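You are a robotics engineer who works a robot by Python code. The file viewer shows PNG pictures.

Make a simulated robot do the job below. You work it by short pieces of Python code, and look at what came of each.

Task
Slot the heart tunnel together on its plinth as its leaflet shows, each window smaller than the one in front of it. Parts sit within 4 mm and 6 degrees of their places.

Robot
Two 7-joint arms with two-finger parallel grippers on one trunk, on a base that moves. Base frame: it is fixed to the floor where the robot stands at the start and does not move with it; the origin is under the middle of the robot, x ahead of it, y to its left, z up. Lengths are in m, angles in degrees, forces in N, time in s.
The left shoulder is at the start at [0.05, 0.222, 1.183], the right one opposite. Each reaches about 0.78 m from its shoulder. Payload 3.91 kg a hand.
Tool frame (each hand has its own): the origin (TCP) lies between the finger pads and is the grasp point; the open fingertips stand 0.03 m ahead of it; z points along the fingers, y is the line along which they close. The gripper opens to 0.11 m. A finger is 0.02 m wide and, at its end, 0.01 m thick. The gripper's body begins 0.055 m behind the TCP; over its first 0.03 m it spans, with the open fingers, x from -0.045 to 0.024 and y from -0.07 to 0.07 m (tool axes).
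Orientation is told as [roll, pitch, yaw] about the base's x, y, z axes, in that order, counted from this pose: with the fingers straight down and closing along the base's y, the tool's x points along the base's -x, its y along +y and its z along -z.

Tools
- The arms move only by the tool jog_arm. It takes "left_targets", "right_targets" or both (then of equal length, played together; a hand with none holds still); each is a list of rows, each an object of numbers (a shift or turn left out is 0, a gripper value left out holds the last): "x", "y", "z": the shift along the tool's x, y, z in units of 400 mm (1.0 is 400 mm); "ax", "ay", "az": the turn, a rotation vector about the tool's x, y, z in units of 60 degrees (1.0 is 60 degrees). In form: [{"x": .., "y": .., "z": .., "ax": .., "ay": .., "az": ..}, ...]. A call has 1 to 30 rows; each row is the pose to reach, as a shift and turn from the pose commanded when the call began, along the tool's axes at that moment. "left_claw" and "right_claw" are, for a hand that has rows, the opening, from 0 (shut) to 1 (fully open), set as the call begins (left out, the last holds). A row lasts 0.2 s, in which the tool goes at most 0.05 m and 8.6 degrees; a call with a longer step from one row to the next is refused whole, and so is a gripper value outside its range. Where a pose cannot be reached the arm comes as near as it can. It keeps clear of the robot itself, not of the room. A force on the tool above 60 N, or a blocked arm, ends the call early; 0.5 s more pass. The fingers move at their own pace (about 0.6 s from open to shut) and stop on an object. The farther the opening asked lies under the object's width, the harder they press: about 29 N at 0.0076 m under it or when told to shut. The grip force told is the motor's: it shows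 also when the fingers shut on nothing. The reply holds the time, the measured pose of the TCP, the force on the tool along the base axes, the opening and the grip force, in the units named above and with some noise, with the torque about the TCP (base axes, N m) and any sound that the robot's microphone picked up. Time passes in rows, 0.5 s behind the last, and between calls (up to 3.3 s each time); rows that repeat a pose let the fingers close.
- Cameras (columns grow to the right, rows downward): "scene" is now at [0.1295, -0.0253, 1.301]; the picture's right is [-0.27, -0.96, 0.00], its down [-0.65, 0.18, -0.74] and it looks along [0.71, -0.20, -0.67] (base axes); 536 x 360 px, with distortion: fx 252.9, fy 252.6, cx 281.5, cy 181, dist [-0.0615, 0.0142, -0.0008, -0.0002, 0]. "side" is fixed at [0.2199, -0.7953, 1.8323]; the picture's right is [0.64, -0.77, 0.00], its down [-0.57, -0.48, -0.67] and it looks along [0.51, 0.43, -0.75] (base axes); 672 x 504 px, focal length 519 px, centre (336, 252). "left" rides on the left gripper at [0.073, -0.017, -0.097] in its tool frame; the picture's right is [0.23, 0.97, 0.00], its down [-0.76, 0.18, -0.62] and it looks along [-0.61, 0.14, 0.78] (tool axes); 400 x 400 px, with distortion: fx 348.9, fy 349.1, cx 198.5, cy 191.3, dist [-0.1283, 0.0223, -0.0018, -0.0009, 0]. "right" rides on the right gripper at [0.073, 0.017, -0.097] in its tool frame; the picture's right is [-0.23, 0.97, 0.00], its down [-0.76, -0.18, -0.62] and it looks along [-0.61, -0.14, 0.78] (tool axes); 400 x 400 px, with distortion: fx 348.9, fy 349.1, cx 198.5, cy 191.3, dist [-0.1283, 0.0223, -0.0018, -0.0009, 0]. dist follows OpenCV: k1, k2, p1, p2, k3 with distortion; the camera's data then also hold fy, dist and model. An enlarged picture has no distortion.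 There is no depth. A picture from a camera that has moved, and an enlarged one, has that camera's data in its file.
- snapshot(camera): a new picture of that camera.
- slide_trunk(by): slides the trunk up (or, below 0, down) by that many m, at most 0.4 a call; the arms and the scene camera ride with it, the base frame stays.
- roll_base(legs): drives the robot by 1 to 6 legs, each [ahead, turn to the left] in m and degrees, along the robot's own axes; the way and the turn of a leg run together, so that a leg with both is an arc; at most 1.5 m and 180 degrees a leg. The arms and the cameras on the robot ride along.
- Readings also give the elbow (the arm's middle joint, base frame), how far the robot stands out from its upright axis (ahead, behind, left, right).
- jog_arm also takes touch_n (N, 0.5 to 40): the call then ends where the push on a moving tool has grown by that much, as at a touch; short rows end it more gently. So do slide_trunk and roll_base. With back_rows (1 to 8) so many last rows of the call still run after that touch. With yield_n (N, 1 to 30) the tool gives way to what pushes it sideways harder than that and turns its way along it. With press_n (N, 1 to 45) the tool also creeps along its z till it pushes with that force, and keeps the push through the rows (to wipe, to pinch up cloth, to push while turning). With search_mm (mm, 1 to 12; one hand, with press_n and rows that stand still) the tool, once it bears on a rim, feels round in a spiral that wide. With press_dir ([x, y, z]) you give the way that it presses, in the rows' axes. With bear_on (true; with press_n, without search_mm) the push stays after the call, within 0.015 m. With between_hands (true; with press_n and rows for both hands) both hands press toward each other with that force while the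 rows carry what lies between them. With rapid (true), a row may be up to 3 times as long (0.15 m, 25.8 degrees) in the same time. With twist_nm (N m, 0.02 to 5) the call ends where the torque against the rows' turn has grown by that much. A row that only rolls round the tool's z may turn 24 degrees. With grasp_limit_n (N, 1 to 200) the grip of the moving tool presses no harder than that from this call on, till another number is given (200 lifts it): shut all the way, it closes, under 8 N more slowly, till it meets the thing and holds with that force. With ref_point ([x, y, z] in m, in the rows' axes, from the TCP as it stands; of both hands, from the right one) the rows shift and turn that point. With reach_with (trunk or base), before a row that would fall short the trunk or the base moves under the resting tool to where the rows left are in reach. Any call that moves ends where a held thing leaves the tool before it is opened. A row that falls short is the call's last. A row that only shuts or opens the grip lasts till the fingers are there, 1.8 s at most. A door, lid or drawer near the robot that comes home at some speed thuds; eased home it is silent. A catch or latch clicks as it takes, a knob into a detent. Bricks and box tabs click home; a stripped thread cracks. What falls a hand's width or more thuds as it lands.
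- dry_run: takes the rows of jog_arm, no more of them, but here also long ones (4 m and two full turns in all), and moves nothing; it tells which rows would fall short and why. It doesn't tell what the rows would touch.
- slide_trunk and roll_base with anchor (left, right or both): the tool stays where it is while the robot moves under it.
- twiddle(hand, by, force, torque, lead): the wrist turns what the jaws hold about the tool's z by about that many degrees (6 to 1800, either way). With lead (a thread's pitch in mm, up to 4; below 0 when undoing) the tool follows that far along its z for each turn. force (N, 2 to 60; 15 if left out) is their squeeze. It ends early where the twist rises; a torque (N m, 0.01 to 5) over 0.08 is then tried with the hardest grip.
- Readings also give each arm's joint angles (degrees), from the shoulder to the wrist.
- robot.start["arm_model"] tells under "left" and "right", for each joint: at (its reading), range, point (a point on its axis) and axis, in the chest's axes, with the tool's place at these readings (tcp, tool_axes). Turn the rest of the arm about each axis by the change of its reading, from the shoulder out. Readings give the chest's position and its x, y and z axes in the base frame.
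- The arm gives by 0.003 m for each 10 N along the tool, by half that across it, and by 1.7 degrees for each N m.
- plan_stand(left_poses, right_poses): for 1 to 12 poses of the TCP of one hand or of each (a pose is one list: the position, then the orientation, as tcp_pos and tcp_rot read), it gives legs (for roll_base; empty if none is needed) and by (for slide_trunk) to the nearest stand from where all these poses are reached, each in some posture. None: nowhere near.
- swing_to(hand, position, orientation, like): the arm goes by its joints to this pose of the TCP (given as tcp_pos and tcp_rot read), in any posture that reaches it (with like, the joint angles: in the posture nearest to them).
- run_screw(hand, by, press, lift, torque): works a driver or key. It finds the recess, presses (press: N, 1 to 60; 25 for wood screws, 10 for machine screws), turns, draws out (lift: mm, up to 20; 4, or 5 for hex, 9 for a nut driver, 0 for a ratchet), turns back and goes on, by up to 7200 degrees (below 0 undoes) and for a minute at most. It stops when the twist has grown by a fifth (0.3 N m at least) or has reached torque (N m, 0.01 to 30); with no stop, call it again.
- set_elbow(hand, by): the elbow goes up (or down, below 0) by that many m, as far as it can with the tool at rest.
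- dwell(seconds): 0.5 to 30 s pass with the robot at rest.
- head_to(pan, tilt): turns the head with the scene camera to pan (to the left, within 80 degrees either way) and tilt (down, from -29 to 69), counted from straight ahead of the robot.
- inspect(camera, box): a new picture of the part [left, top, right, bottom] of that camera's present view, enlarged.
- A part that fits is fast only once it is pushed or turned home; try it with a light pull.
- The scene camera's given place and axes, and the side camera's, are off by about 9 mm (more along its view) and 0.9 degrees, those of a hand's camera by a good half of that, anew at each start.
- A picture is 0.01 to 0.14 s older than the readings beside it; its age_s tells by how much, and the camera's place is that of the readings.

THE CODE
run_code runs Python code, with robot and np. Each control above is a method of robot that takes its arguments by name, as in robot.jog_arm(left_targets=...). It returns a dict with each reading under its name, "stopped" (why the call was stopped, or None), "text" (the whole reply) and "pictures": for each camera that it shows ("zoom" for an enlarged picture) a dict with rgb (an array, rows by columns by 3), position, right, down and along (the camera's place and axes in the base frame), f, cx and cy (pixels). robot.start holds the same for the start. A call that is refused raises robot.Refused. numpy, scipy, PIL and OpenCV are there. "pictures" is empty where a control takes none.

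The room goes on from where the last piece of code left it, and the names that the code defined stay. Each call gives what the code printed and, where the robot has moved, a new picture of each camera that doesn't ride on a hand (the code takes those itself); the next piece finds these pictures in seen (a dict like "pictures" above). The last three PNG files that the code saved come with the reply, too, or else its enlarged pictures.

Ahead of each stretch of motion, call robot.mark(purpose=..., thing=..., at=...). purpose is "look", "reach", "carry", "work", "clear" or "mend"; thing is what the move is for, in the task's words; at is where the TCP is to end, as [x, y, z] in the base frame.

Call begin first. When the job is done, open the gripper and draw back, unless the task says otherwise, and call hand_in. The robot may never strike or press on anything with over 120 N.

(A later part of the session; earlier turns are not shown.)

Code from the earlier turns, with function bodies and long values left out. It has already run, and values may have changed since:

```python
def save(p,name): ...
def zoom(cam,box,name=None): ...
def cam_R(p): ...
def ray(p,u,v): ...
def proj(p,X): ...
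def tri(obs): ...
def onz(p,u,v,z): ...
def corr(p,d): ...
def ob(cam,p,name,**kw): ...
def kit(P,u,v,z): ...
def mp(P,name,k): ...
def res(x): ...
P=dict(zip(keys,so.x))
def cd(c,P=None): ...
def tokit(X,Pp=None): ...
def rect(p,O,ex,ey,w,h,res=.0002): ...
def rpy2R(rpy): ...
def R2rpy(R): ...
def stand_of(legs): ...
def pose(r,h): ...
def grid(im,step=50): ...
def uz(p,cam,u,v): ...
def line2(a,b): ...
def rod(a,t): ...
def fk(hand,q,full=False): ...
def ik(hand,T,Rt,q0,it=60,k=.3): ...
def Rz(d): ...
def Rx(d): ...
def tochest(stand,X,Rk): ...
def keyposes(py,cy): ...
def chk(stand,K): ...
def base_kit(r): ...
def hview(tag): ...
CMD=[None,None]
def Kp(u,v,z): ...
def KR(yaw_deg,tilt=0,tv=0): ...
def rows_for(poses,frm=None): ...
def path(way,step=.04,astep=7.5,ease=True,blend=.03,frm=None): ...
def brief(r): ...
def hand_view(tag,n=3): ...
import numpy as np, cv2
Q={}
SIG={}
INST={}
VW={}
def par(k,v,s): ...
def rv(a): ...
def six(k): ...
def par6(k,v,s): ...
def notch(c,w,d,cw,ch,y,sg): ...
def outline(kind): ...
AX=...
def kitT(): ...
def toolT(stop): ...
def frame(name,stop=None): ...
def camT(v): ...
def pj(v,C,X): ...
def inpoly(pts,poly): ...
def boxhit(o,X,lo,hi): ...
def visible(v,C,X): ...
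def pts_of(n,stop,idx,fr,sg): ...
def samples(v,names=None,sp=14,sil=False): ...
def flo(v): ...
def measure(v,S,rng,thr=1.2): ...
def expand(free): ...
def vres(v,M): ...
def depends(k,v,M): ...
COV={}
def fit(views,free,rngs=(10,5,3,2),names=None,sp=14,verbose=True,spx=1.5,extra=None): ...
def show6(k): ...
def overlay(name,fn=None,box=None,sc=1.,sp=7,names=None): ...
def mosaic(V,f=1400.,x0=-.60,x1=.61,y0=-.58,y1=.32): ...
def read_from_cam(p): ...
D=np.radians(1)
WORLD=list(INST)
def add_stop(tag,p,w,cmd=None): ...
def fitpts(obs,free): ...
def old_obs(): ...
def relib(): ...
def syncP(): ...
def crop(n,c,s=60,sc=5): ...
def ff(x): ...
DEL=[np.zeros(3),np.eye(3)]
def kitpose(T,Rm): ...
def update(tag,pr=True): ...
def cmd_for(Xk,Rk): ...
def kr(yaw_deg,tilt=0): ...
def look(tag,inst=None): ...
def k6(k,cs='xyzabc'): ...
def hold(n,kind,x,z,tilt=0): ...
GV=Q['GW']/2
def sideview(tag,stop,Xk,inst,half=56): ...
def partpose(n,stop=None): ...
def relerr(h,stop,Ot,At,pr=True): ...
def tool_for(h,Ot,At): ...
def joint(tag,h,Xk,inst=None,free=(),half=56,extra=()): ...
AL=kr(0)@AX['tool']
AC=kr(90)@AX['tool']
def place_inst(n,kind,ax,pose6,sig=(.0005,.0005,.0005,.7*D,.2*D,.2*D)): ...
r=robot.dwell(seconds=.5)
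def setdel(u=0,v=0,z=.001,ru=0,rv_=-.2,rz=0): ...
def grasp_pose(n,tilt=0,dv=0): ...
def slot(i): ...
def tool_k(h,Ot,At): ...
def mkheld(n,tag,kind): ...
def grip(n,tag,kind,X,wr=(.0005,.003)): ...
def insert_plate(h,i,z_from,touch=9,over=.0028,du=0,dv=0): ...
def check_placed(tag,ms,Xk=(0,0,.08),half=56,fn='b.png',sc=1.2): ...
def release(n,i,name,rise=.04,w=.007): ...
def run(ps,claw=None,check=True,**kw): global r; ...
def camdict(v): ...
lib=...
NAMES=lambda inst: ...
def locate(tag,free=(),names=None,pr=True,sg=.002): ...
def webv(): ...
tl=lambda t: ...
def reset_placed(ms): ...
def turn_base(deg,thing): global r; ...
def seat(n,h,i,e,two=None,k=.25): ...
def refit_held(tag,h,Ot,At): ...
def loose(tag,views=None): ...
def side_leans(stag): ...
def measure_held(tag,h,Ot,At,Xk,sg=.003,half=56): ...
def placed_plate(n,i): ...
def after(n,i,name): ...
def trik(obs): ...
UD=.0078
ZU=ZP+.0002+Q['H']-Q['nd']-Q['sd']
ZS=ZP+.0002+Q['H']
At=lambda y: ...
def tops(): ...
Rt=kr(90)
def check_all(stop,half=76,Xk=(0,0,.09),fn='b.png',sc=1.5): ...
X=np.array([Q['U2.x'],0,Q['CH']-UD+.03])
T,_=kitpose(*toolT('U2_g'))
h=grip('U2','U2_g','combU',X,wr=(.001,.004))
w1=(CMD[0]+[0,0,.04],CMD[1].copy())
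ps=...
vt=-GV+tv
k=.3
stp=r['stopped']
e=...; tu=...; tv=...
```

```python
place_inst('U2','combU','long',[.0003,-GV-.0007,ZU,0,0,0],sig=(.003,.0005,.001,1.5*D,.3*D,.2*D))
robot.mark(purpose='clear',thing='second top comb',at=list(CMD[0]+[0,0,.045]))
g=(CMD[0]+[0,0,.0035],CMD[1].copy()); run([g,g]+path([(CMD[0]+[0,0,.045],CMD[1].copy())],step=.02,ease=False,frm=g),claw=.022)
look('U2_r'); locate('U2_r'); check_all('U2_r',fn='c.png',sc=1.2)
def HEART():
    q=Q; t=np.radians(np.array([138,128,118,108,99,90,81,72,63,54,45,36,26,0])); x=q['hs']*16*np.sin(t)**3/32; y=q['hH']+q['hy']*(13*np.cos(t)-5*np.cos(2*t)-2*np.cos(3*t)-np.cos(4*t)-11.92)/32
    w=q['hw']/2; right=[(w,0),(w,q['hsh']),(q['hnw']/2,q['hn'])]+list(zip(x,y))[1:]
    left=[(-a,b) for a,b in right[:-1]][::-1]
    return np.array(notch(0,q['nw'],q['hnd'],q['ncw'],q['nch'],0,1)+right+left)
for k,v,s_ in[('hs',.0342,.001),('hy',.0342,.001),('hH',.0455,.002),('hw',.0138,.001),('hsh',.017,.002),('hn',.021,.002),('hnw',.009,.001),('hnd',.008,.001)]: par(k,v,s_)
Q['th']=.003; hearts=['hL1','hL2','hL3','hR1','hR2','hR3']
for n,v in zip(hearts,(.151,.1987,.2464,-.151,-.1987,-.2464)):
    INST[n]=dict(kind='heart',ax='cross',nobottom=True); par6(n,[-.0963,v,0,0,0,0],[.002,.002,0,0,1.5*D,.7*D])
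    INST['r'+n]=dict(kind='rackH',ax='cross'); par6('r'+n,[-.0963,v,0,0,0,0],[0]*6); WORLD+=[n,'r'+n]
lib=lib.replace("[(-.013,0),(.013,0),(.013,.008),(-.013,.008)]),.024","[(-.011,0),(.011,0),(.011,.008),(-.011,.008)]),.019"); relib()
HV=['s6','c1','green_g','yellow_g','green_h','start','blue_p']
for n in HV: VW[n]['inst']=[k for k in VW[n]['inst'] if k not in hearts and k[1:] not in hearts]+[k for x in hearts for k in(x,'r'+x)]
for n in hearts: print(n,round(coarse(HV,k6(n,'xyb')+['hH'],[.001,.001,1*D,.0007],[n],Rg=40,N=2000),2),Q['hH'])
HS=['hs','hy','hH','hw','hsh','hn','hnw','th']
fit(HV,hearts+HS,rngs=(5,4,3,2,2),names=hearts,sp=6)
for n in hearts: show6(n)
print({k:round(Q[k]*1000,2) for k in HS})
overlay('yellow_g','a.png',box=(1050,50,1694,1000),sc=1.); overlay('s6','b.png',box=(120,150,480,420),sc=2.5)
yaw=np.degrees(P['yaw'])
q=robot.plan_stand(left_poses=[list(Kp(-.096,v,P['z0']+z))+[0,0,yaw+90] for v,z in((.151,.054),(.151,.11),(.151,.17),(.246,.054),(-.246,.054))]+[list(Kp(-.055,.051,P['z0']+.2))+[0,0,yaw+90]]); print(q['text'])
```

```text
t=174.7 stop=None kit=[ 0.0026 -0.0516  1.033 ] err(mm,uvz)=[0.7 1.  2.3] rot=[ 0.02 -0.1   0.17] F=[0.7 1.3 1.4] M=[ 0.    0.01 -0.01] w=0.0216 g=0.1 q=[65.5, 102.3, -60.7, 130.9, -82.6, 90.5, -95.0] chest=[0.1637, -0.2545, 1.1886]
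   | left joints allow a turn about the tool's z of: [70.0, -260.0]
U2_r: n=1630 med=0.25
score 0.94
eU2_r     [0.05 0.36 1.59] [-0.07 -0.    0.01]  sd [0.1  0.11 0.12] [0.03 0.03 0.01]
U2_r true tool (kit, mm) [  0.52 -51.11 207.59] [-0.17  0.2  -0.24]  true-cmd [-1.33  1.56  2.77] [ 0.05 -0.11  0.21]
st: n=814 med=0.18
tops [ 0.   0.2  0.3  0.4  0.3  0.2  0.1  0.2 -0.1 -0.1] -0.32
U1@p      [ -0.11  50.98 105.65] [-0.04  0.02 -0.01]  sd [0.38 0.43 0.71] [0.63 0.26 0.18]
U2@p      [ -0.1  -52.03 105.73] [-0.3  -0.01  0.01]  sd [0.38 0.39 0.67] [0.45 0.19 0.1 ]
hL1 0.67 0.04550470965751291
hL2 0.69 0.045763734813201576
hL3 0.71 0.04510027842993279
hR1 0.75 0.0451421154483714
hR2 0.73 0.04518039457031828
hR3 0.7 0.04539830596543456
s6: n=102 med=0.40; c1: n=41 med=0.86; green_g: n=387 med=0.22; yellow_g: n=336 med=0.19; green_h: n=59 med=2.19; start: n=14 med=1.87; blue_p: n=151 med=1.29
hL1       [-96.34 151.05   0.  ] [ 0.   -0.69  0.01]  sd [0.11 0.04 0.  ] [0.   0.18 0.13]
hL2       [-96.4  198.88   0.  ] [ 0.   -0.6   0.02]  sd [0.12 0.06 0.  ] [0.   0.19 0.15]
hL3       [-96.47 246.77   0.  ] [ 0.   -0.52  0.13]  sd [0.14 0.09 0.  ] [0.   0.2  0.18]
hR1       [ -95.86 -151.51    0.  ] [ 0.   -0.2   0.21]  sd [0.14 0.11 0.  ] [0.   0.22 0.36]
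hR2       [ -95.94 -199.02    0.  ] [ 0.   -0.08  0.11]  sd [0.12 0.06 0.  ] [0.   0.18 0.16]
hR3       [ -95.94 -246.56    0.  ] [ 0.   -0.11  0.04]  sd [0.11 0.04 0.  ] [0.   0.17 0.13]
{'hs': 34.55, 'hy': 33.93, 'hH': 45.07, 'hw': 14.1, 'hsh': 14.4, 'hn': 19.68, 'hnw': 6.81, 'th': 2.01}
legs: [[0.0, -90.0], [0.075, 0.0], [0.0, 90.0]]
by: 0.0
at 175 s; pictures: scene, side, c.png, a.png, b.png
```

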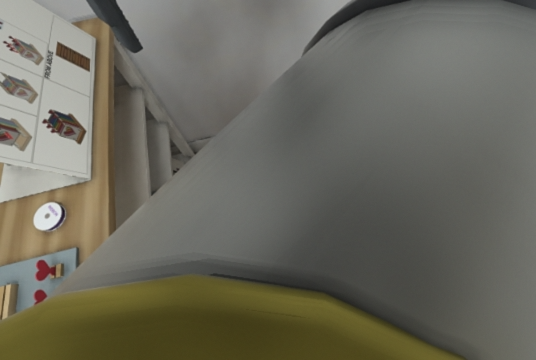

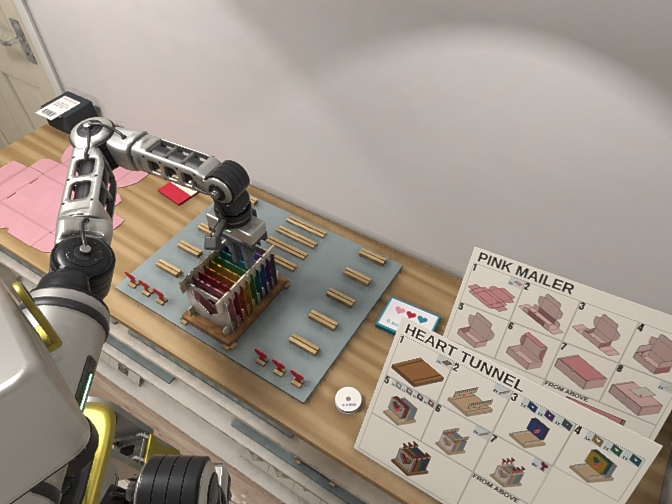

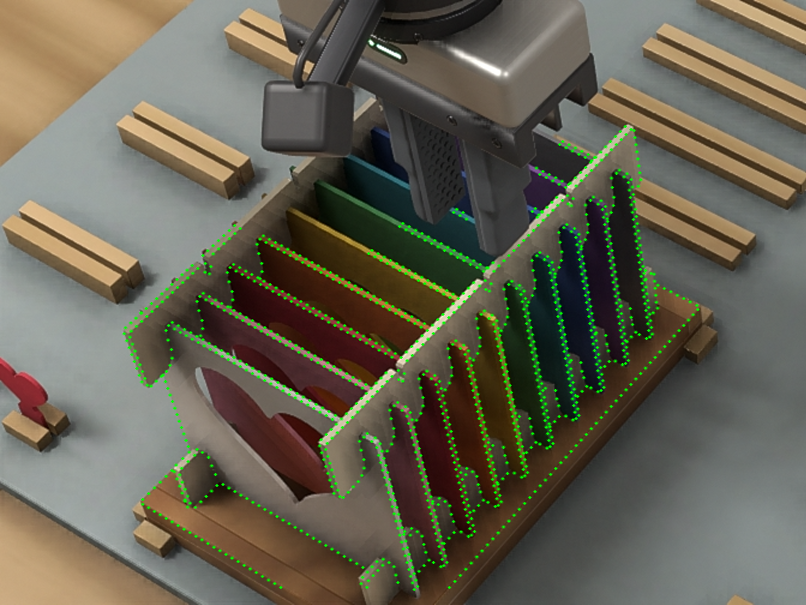

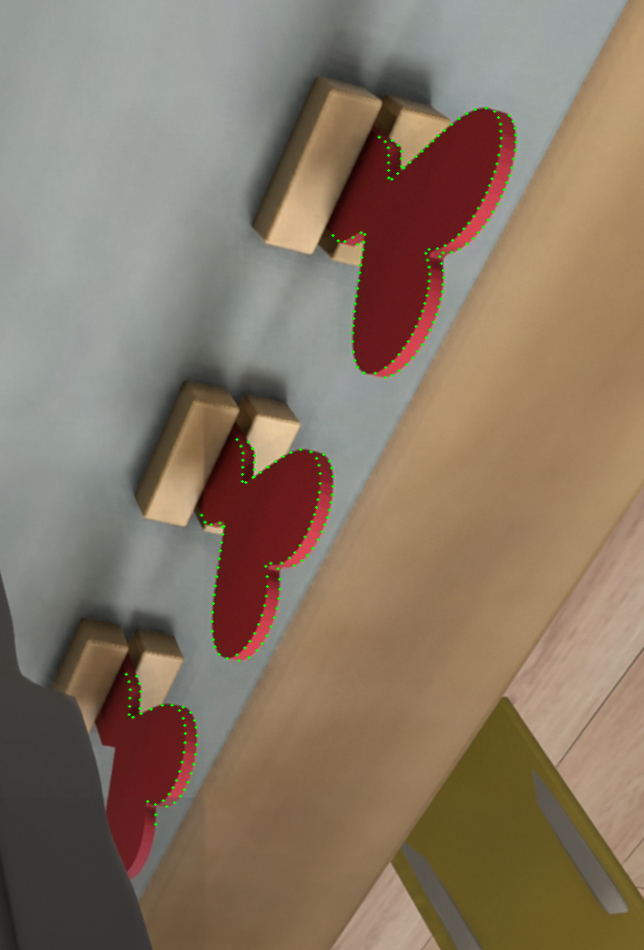

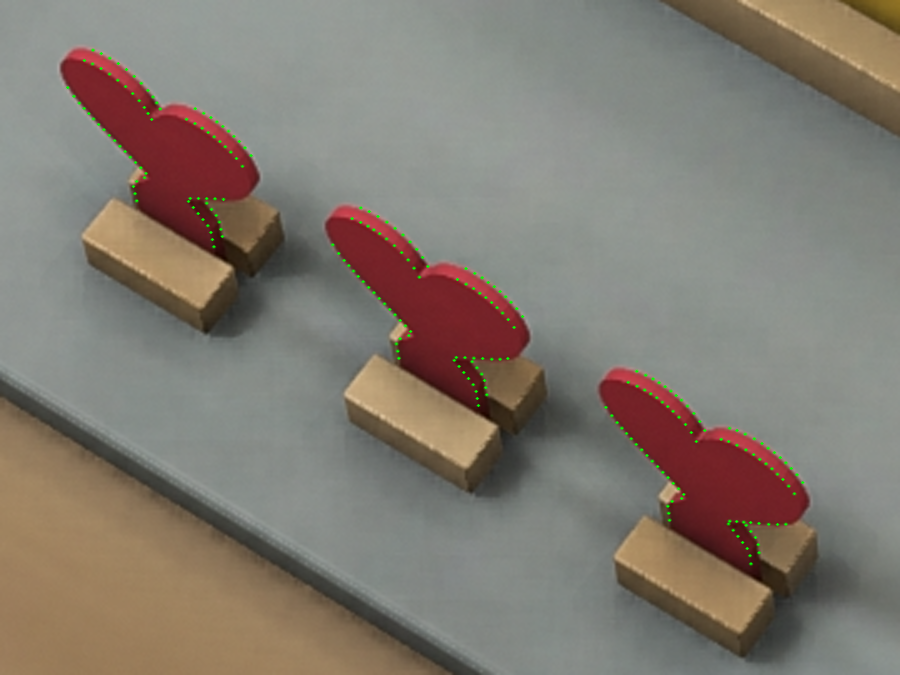

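```python
for k,v,s_ in[('cnw',.0025,.0005),('cnd',.008,.001),('cncw',.0016,.0006),('cnch',.0025,.001)]: par(k,v,s_)
lib=lib.replace("b+=notch(i*q['p'],q['nw'],q['nd'],q['ncw'],q['nch'],0 if up else H","b+=notch(i*q['p'],q['cnw'],q['cnd'],q['cncw'],q['cnch'],0 if up else H"); relib()
fit(['s5','c3','L1h','L2h','U1_g2','U2_g','U2_r','U2_p'],['cnw','cnd','cncw','cnch'],rngs=(4,3,2,2),names=['U1','U2','U1@p','U2@p'],sp=5)
print({k:(round(Q[k]*1000,2),round(COV[k]*1000,2)) for k in['cnw','cnd','cncw','cnch']})
overlay('U2_p','c.png',box=(1350,560,1694,1050),sc=2)
def move_base(leg,thing):
    global r
    c0=np.array(r['chest position']); A0=np.array(r['chest axes']).T; h0=np.arctan2(A0[1,0],A0[0,0])
    robot.mark(purpose='reach',thing=thing,at=list(c0+Rz(np.degrees(h0)+leg[1]/2)@[leg[0],0,0]+Rz(leg[1])@(CMD[0]-c0)))
    r=robot.roll_base(legs=[leg]); c1=np.array(r['chest position']); A1=np.array(r['chest axes']).T; h1=np.arctan2(A1[1,0],A1[0,0]); Rr=Rz(np.degrees(h1-h0))
    c1[2]=c0[2]; CMD[:]=[c1+Rr@(CMD[0]-c0),Rr@CMD[1]]; DEL[0]=Rr@DEL[0]; DEL[1]=Rr@DEL[1]@Rr.T; brief(r); print(base_kit(r),tokit(r['chest position']))
move_base([-.06,25],'small hearts')
look('h0'); locate('h0',sg=.003); overlay('h0','a.png',sc=.5)
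```

```text
s5: n=538 med=0.18; c3: n=409 med=0.26; L1h: n=470 med=0.48; L2h: n=640 med=0.52; U1_g2: n=848 med=0.58; U2_g: n=441 med=0.13; U2_r: n=632 med=1.79; U2_p: n=384 med=2.18
{'cnw': (2.41, np.float64(0.07)), 'cnd': (7.89, np.float64(0.18)), 'cncw': (1.17, np.float64(0.22)), 'cnch': (1.48, np.float64(0.28))}
t=176.6 stop=None kit=[-0.0861  0.1904  1.032 ] err(mm,uvz)=[-1.6  0.8  1.3] rot=[ 0.15 -0.04  0.2 ] F=[0.3 0.6 0.5] M=[ 0.    0.   -0.02] w=0.0216 g=0.0 q=[65.4, 102.4, -60.7, 130.9, -82.5, 90.5, -95.1] chest=[0.116, -0.2197, 1.1886]
(np.float64(-0.5202005470601389), np.float64(-0.009904994866392028), np.float64(-30.28440126719068)) [-0.515  -0.0097  1.1886]
h0: n=135 med=0.27
score 0.84
eh0       [-3.27  1.12  1.68] [ 0.06 -0.04 -0.08]  sd [0.36 0.48 0.43] [0.13 0.12 0.05]
h0 true tool (kit, mm) [-90.57 192.33 208.61] [-0.08  0.09 24.84]  true-cmd [-6.11  2.69  3.8 ] [ 0.22 -0.14  0.23]
at 177 s; pictures: scene, side, c.png, a.png
```

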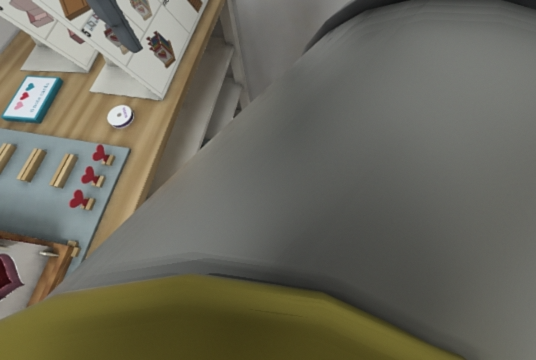

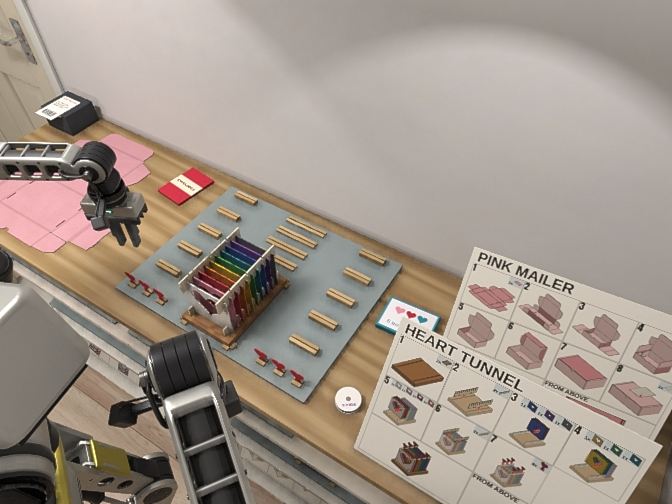

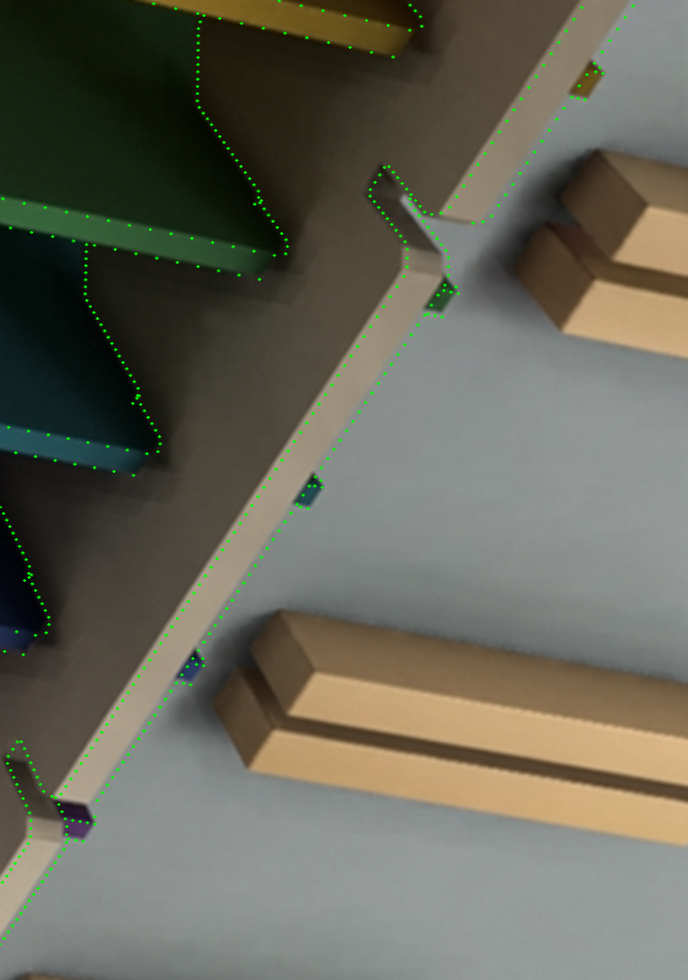

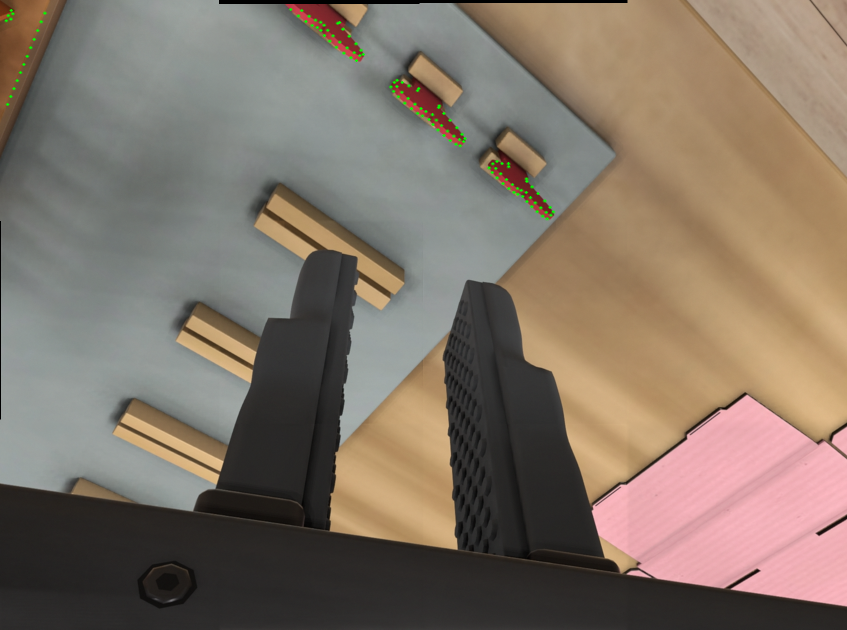

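```python
import inspect as _i
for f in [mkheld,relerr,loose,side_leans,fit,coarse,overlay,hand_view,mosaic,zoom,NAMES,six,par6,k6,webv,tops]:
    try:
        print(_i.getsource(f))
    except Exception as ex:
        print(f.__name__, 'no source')
print(AX, AC, AL)
for n in hearts: print(n, INST[n], np.round(six(n),4))
overlay('h0','a.png')
```

```text
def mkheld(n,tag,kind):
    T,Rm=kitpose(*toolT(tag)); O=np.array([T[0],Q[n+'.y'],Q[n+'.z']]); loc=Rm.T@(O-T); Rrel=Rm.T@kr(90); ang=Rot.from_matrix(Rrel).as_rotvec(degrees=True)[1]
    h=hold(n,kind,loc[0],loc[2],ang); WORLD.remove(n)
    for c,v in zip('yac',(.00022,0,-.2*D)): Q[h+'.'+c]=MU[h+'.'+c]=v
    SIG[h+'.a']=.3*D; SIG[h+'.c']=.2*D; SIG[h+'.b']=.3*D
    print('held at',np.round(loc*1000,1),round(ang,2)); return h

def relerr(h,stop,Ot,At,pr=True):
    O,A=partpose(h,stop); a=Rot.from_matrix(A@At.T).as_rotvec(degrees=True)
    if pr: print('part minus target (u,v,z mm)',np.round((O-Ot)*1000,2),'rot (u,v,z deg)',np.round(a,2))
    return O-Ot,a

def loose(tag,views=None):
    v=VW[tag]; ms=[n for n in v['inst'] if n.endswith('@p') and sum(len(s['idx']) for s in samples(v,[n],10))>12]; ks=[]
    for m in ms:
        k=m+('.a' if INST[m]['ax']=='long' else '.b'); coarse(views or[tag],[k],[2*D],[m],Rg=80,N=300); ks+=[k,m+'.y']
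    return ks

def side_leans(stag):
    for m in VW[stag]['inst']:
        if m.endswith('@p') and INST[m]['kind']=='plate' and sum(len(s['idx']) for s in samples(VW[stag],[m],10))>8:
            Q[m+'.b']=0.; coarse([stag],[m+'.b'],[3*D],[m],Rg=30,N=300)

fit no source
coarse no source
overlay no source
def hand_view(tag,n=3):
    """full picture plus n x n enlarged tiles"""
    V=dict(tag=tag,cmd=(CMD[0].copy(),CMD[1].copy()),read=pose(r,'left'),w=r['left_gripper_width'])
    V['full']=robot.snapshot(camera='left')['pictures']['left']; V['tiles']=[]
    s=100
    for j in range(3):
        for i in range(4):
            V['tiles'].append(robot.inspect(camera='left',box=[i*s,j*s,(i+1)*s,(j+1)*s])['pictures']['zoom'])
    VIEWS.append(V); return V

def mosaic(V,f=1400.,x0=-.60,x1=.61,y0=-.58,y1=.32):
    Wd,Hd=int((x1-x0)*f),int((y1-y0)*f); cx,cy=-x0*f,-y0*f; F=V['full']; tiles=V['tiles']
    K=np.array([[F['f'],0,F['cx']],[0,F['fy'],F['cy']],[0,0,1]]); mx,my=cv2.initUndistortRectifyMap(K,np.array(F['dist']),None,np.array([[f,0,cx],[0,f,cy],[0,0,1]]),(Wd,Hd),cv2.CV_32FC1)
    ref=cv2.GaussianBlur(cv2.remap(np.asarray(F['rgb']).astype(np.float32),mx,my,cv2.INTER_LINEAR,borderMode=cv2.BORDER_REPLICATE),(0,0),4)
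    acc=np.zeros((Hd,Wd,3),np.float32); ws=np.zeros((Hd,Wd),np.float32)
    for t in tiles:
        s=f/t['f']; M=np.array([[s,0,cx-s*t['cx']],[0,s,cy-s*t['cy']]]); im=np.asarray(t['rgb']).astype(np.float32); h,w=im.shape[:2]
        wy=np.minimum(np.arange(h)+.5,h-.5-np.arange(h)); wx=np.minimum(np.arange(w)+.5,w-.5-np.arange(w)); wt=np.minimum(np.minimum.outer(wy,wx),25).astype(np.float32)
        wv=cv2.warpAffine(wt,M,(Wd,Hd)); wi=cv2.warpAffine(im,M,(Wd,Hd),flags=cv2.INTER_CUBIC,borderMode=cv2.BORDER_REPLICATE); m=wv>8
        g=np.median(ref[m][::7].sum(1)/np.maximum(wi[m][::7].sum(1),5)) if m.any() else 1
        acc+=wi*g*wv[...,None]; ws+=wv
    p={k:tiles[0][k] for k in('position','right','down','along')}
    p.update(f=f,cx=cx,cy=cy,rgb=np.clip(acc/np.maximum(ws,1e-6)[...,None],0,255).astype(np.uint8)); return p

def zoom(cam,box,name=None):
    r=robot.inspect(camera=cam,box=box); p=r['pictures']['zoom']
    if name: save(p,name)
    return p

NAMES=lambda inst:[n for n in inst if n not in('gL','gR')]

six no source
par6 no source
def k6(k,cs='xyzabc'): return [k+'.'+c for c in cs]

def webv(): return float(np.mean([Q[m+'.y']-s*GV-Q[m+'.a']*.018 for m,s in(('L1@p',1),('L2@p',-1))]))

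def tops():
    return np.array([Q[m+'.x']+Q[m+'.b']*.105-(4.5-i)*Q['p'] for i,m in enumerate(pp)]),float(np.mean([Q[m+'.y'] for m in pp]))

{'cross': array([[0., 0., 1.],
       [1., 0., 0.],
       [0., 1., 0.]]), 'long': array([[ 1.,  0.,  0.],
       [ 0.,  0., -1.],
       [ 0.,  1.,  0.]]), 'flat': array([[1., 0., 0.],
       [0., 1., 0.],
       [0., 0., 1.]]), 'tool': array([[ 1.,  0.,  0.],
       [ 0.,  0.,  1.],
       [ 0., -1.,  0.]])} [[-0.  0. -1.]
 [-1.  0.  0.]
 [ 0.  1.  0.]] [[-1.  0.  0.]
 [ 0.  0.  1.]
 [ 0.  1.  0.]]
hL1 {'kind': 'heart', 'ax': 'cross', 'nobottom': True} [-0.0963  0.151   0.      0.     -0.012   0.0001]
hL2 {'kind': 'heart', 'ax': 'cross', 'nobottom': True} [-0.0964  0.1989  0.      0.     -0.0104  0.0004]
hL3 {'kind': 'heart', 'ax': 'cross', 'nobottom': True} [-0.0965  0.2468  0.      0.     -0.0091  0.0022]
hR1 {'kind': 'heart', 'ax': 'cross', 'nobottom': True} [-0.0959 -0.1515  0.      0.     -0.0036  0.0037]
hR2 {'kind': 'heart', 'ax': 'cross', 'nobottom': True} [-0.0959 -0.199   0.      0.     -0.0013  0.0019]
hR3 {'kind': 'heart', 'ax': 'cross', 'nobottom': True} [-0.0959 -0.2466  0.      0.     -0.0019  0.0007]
at 177 s; pictures: a.png
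```

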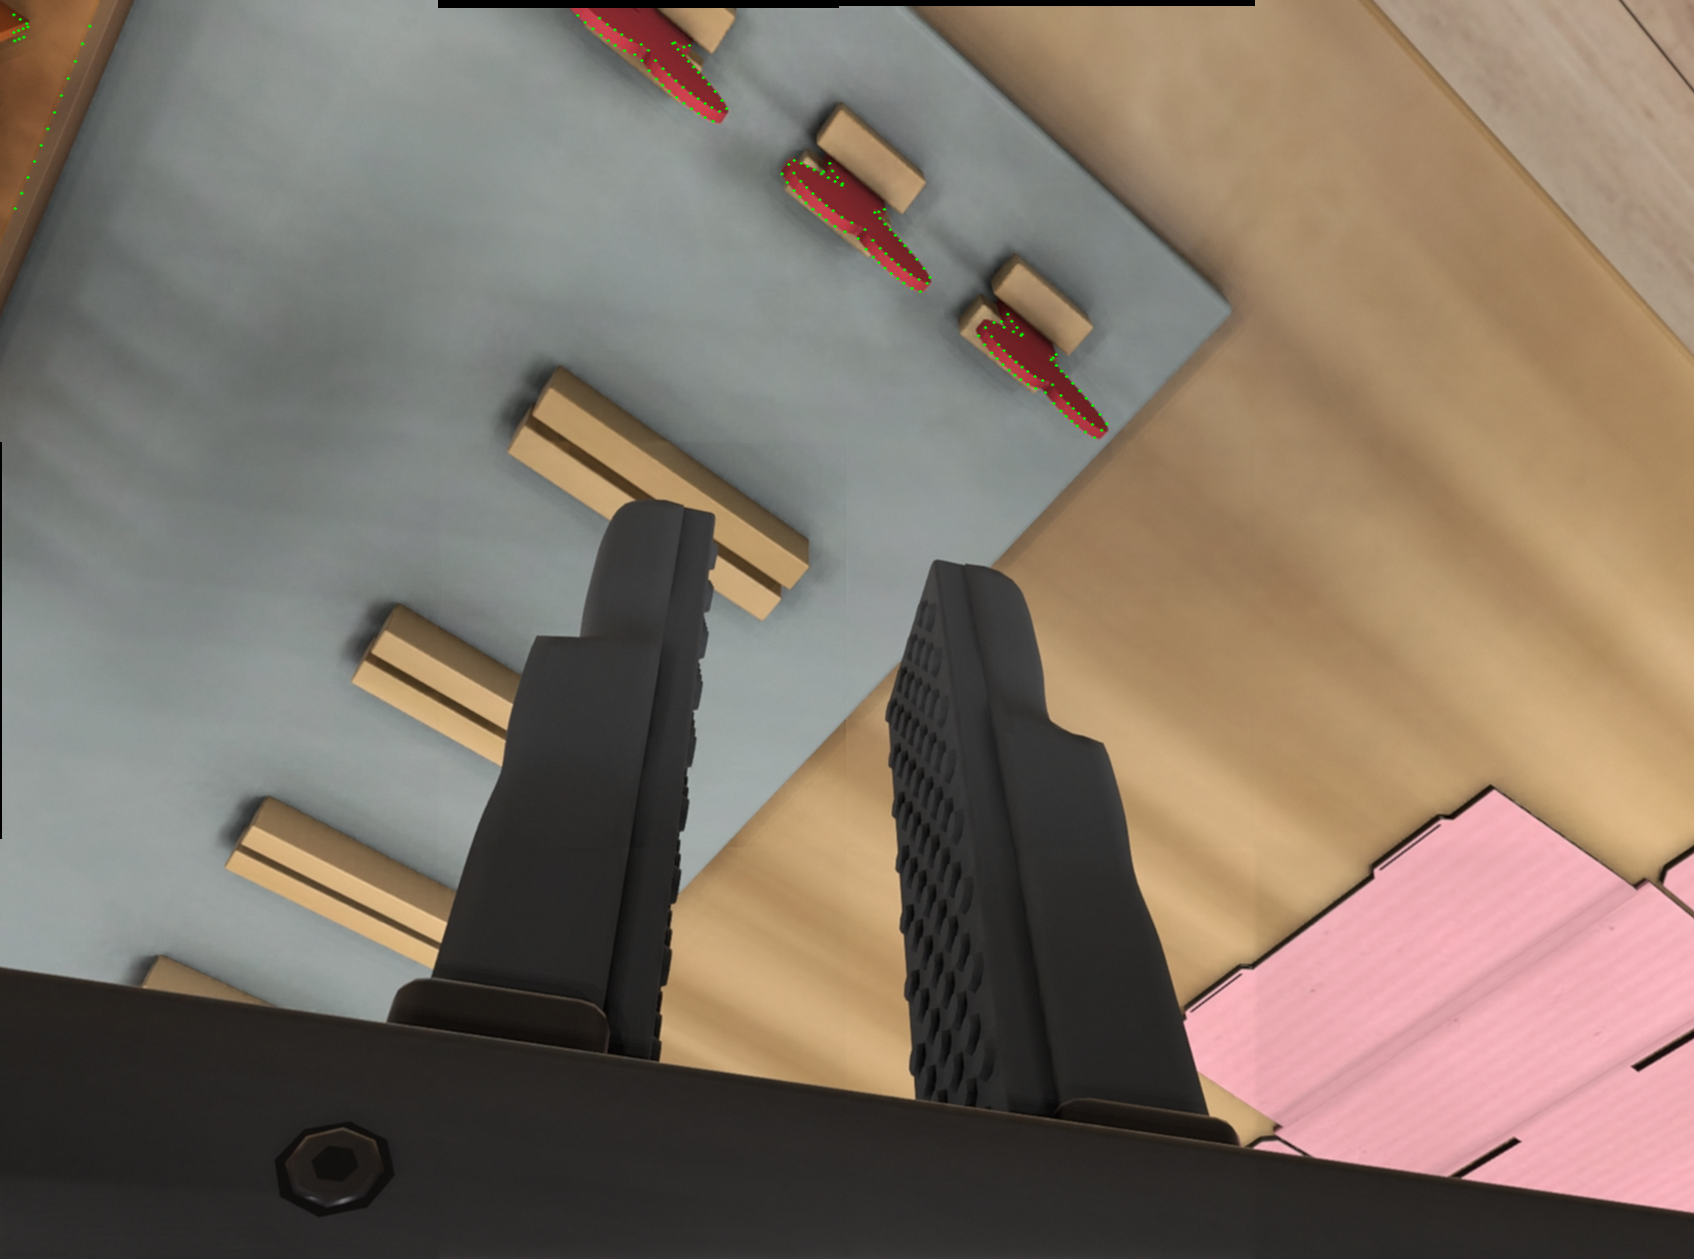

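```python
p=robot.snapshot(camera='side')['pictures']['side']; save(p,'a.png')
print(CMD, DEL)
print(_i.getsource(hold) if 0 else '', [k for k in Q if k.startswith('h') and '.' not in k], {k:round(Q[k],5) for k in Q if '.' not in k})
sideview('st','h0',(0,0,.12),WORLD,64); overlay('st','b.png',sc=1.5)
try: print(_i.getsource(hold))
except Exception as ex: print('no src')
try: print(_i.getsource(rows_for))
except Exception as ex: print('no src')
```

```text
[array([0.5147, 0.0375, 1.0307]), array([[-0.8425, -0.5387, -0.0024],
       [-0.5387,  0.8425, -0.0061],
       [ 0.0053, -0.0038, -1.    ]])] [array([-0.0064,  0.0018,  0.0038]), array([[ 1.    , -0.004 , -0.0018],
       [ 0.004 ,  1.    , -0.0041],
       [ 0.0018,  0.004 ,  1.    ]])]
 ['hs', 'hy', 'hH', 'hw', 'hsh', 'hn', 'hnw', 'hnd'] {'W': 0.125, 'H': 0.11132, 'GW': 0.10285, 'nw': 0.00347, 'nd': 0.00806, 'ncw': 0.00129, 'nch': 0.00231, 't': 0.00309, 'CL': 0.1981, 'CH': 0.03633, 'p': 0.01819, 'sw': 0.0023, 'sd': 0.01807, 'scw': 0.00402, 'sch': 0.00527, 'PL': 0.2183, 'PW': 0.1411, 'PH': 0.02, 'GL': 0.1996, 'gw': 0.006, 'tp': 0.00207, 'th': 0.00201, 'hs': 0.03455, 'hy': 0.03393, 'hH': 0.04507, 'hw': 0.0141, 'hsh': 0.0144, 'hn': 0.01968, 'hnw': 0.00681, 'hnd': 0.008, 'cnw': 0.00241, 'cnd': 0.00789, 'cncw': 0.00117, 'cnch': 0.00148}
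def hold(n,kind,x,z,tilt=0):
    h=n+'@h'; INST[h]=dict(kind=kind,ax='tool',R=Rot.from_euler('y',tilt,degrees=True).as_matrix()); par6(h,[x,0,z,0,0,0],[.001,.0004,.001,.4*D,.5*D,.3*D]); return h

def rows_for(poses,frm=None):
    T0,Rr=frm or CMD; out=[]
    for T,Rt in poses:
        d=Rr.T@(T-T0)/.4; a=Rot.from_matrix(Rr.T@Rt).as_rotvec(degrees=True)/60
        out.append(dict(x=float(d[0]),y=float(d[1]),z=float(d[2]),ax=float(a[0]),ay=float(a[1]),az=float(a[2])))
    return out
at 177 s; pictures: a.png, b.png
```

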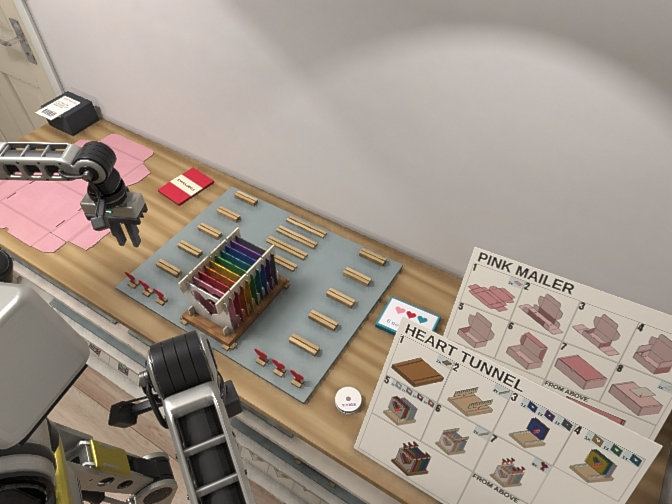

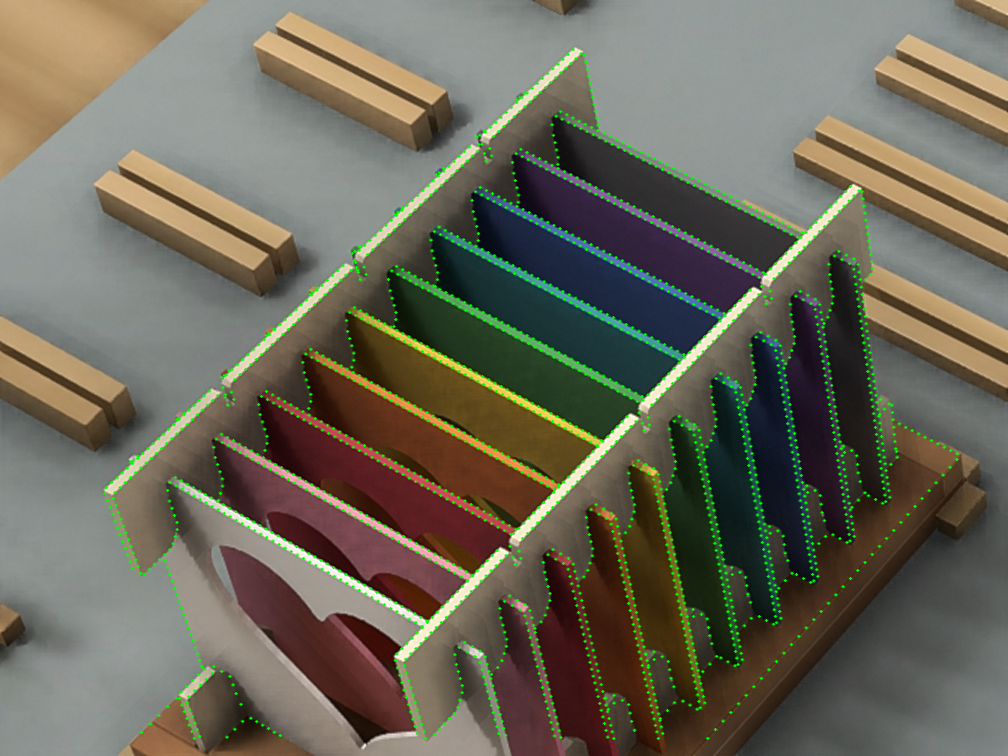

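```python
z=zoom('side',[66,160,186,250]); 
v=dict(cam='side',img=z,stop='h0'); T,Rm=toolT('h0')
im=np.ascontiguousarray(np.asarray(z['rgb']).copy()); print(im.shape)
im=cv2.resize(im,None,fx=2,fy=2,interpolation=cv2.INTER_CUBIC)
def P(x): return tuple((pj(v,camT(v),(T+Rm@np.array(x))[None])[0]*2).astype(int))
for x,c in(([0,0,0],(0,255,0)),([0,0,.03],(0,255,0)),([.073,-.017,-.097],(255,0,0))): cv2.circle(im,P(x),4,c,-1)
cam=np.array([.073,-.017,-.097])
for d,c in(([.23,.97,0],(255,0,0)),([.76,-.18,.62],(0,255,0)),([.61,-.14,-.78],(0,100,255))): cv2.line(im,P(cam),P(cam+.02*np.array(d)),c,1)
from PIL import Image
Image.fromarray(im).save('a.png')
p=robot.snapshot(camera='scene')['pictures']['scene']; save(p,'b.png')
```

```text
(504, 672, 3)
at 177 s; pictures: a.png, b.png
```

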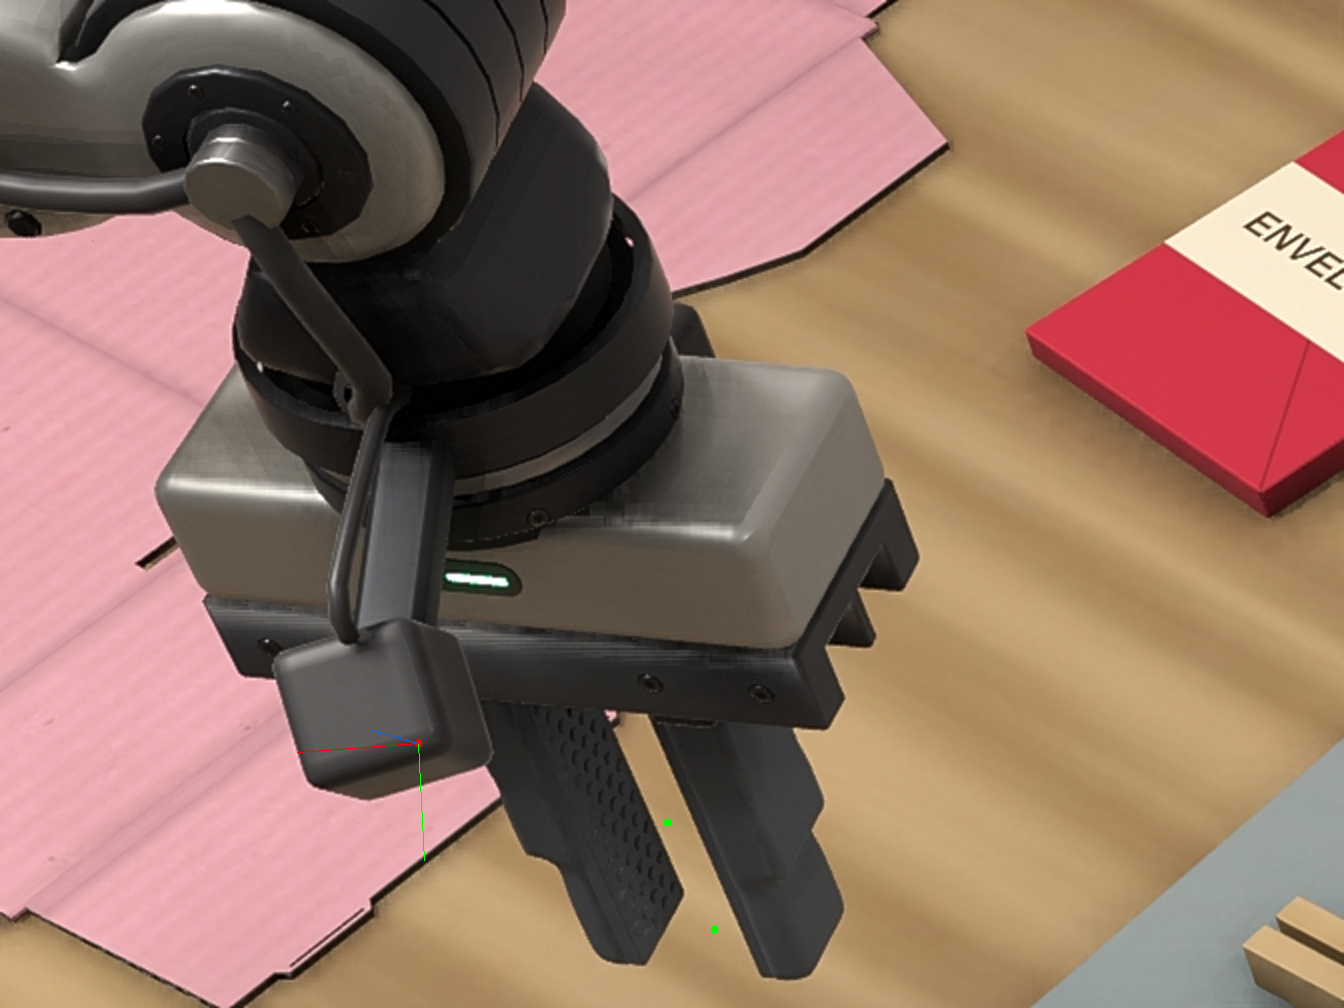

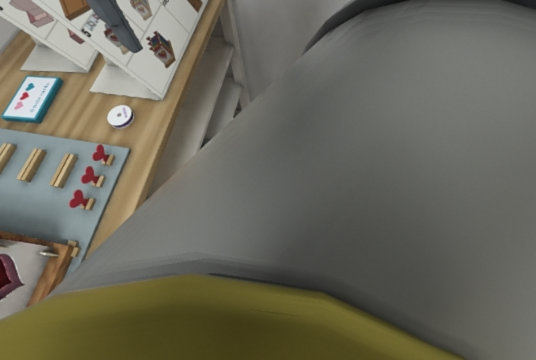

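```python
setdel(-.003,.0015,.002,.1,-.15,.1)
def heart_grasp(n,tilt=0):
    return np.array([Q[n+'.x']+Q[n+'.b']*.034,Q[n+'.y']-np.sin(tilt*D)*.0195,.054]),kr(90,tilt)
X,Rk_=heart_grasp('hL1',-8); print(X)
g=cmd_for(X,Rk_)
ps=path([cmd_for(X+[0,.008,.06],Rk_),g],step=.035)
print(len(ps))
robot.mark(purpose='reach',thing='small red heart 1',at=[float(a) for a in g[0]])
run(ps,claw=.026)
look('h1'); locate('h1',['hL1'],sg=.004); overlay('h1','a.png')
```

```text
[-0.0967  0.1538  0.054 ]
12
Traceback (most recent call last):
  File "code100", line 9, in <module>
    run(ps,claw=.026)
    ~~~^^^^^^^^^^^^^^
  File "code54", line 19, in run
    brief(r); return r
    ~~~~~^^^
  File "code26", line 4, in brief
    T,Rm=pose(r,'left'); e=(T-CMD[0])*1000; a=Rot.from_matrix(Rm@CMD[1].T).as_rotvec(degrees=True); Rk=Rz(-np.degrees(P['yaw']))
                                                                                                                      ~^^^^^^^
TypeError: 'function' object is not subscriptable
at 179 s; pictures: scene, side
```

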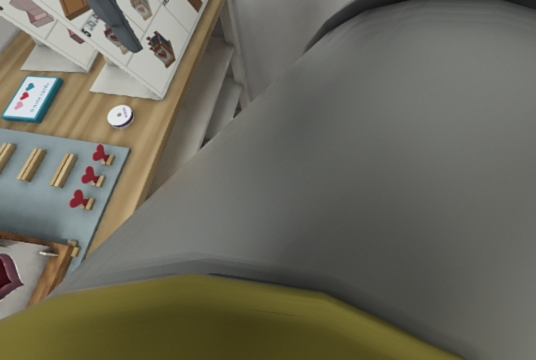

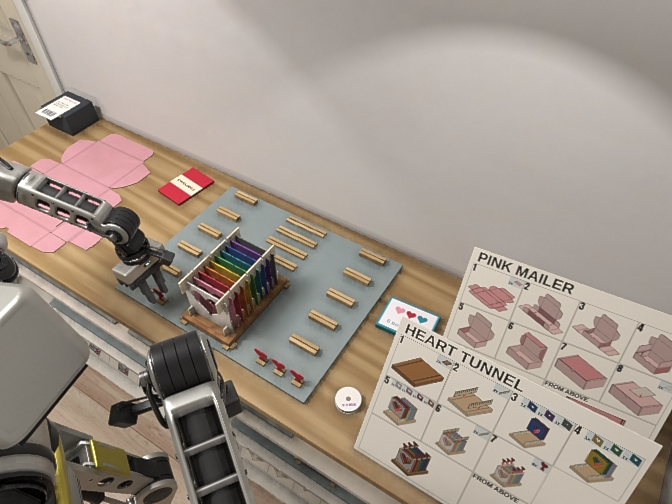

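```python
import types,dis
G=globals()
def gl(co):
    s={i.argval for i in dis.get_instructions(co) if i.opname=='LOAD_GLOBAL'}
    for c_ in co.co_consts:
        if isinstance(c_,types.CodeType): s|=gl(c_)
    return s
for k_,f_ in list(G.items()):
    if isinstance(f_,types.FunctionType):
        s_=gl(f_.__code__)&{'P','p','v','z','T','Rm','im','cam','d','c','x','f','X','g','ps','n','G'}
        if s_: print(k_,s_)
print(r['stopped'], r['left_contact_force'], r['left_gripper_width'])
```

```text
P {'T', 'v', 'Rm'}
tokit {'P'}
base_kit {'P'}
Kp {'P'}
KR {'P'}
brief {'P'}
syncP {'P'}
None [-0.3, -1.0, -0.6] 0.0255
at 179 s; pictures: none, as the robot has not moved
```

```python
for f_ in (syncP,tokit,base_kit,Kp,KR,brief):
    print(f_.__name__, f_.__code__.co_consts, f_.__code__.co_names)
print(kitT())
dis.dis(syncP)
```

```text
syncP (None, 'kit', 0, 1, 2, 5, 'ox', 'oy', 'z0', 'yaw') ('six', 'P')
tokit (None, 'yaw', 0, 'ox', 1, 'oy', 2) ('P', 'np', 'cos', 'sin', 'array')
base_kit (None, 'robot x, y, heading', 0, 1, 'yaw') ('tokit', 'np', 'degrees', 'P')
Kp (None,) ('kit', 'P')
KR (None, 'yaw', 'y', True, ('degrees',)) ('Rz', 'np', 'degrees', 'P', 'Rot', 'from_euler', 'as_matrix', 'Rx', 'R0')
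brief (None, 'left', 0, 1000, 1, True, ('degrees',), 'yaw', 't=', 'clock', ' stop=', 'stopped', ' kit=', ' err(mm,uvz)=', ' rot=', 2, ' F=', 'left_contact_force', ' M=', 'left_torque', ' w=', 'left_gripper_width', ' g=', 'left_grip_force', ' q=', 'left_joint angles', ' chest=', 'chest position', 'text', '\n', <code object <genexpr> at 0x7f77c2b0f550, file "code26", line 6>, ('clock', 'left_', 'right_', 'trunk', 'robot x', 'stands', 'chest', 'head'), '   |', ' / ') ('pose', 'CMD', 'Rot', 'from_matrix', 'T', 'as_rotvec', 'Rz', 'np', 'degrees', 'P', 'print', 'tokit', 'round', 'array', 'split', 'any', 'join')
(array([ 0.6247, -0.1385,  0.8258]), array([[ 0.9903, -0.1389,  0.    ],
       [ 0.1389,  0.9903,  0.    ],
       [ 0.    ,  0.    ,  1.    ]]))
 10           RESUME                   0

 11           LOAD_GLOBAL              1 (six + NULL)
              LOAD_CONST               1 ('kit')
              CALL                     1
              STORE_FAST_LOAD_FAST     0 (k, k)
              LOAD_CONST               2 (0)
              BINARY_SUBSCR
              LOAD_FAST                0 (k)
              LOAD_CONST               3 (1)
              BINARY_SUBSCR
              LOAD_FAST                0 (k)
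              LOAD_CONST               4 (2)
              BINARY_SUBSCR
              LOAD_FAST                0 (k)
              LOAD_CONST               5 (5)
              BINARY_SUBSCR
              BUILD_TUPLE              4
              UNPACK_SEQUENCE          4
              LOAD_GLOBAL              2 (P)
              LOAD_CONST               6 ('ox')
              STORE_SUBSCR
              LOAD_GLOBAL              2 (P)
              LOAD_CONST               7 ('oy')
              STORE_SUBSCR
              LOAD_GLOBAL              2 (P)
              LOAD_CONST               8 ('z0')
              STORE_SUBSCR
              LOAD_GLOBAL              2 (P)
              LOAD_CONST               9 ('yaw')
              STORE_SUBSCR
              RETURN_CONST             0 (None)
at 179 s; pictures: none, as the robot has not moved
```

```python
P={}; syncP(); brief(r)
look('h1'); locate('h1',['hL1'],sg=.004); overlay('h1','a.png')
```

```text
t=179.3 stop=None kit=[-0.0965  0.155   0.8827] err(mm,uvz)=[-2.7  2.8  4.9] rot=[-0.    0.25  0.36] F=[-0.4 -0.9 -0.6] M=[-0.02 -0.02  0.  ] w=0.0255 g=0.1 q=[48.7, 94.3, -77.6, 128.0, -102.5, 58.4, -24.1] chest=[0.1159, -0.2198, 1.1886]
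   | left joints allow a turn about the tool's z of: [140.0, -190.0]
h1: n=124 med=0.26
score 0.84
eh1       [-2.56  0.54  0.88] [ 0.03 -0.12 -0.06]  sd [0.31 0.92 1.39] [0.15 0.13 0.13]
hL1       [-96.73 150.89   0.  ] [ 0.   -0.17 -0.09]  sd [0.17 0.51 0.  ] [0.   0.2  0.18]
h1 true tool (kit, mm) [-98.57 154.71  58.52] [ 0.13  8.06 89.98]  true-cmd [-4.82  2.45  6.52] [ 0.04 -0.02  0.06]
at 179 s; pictures: a.png
```

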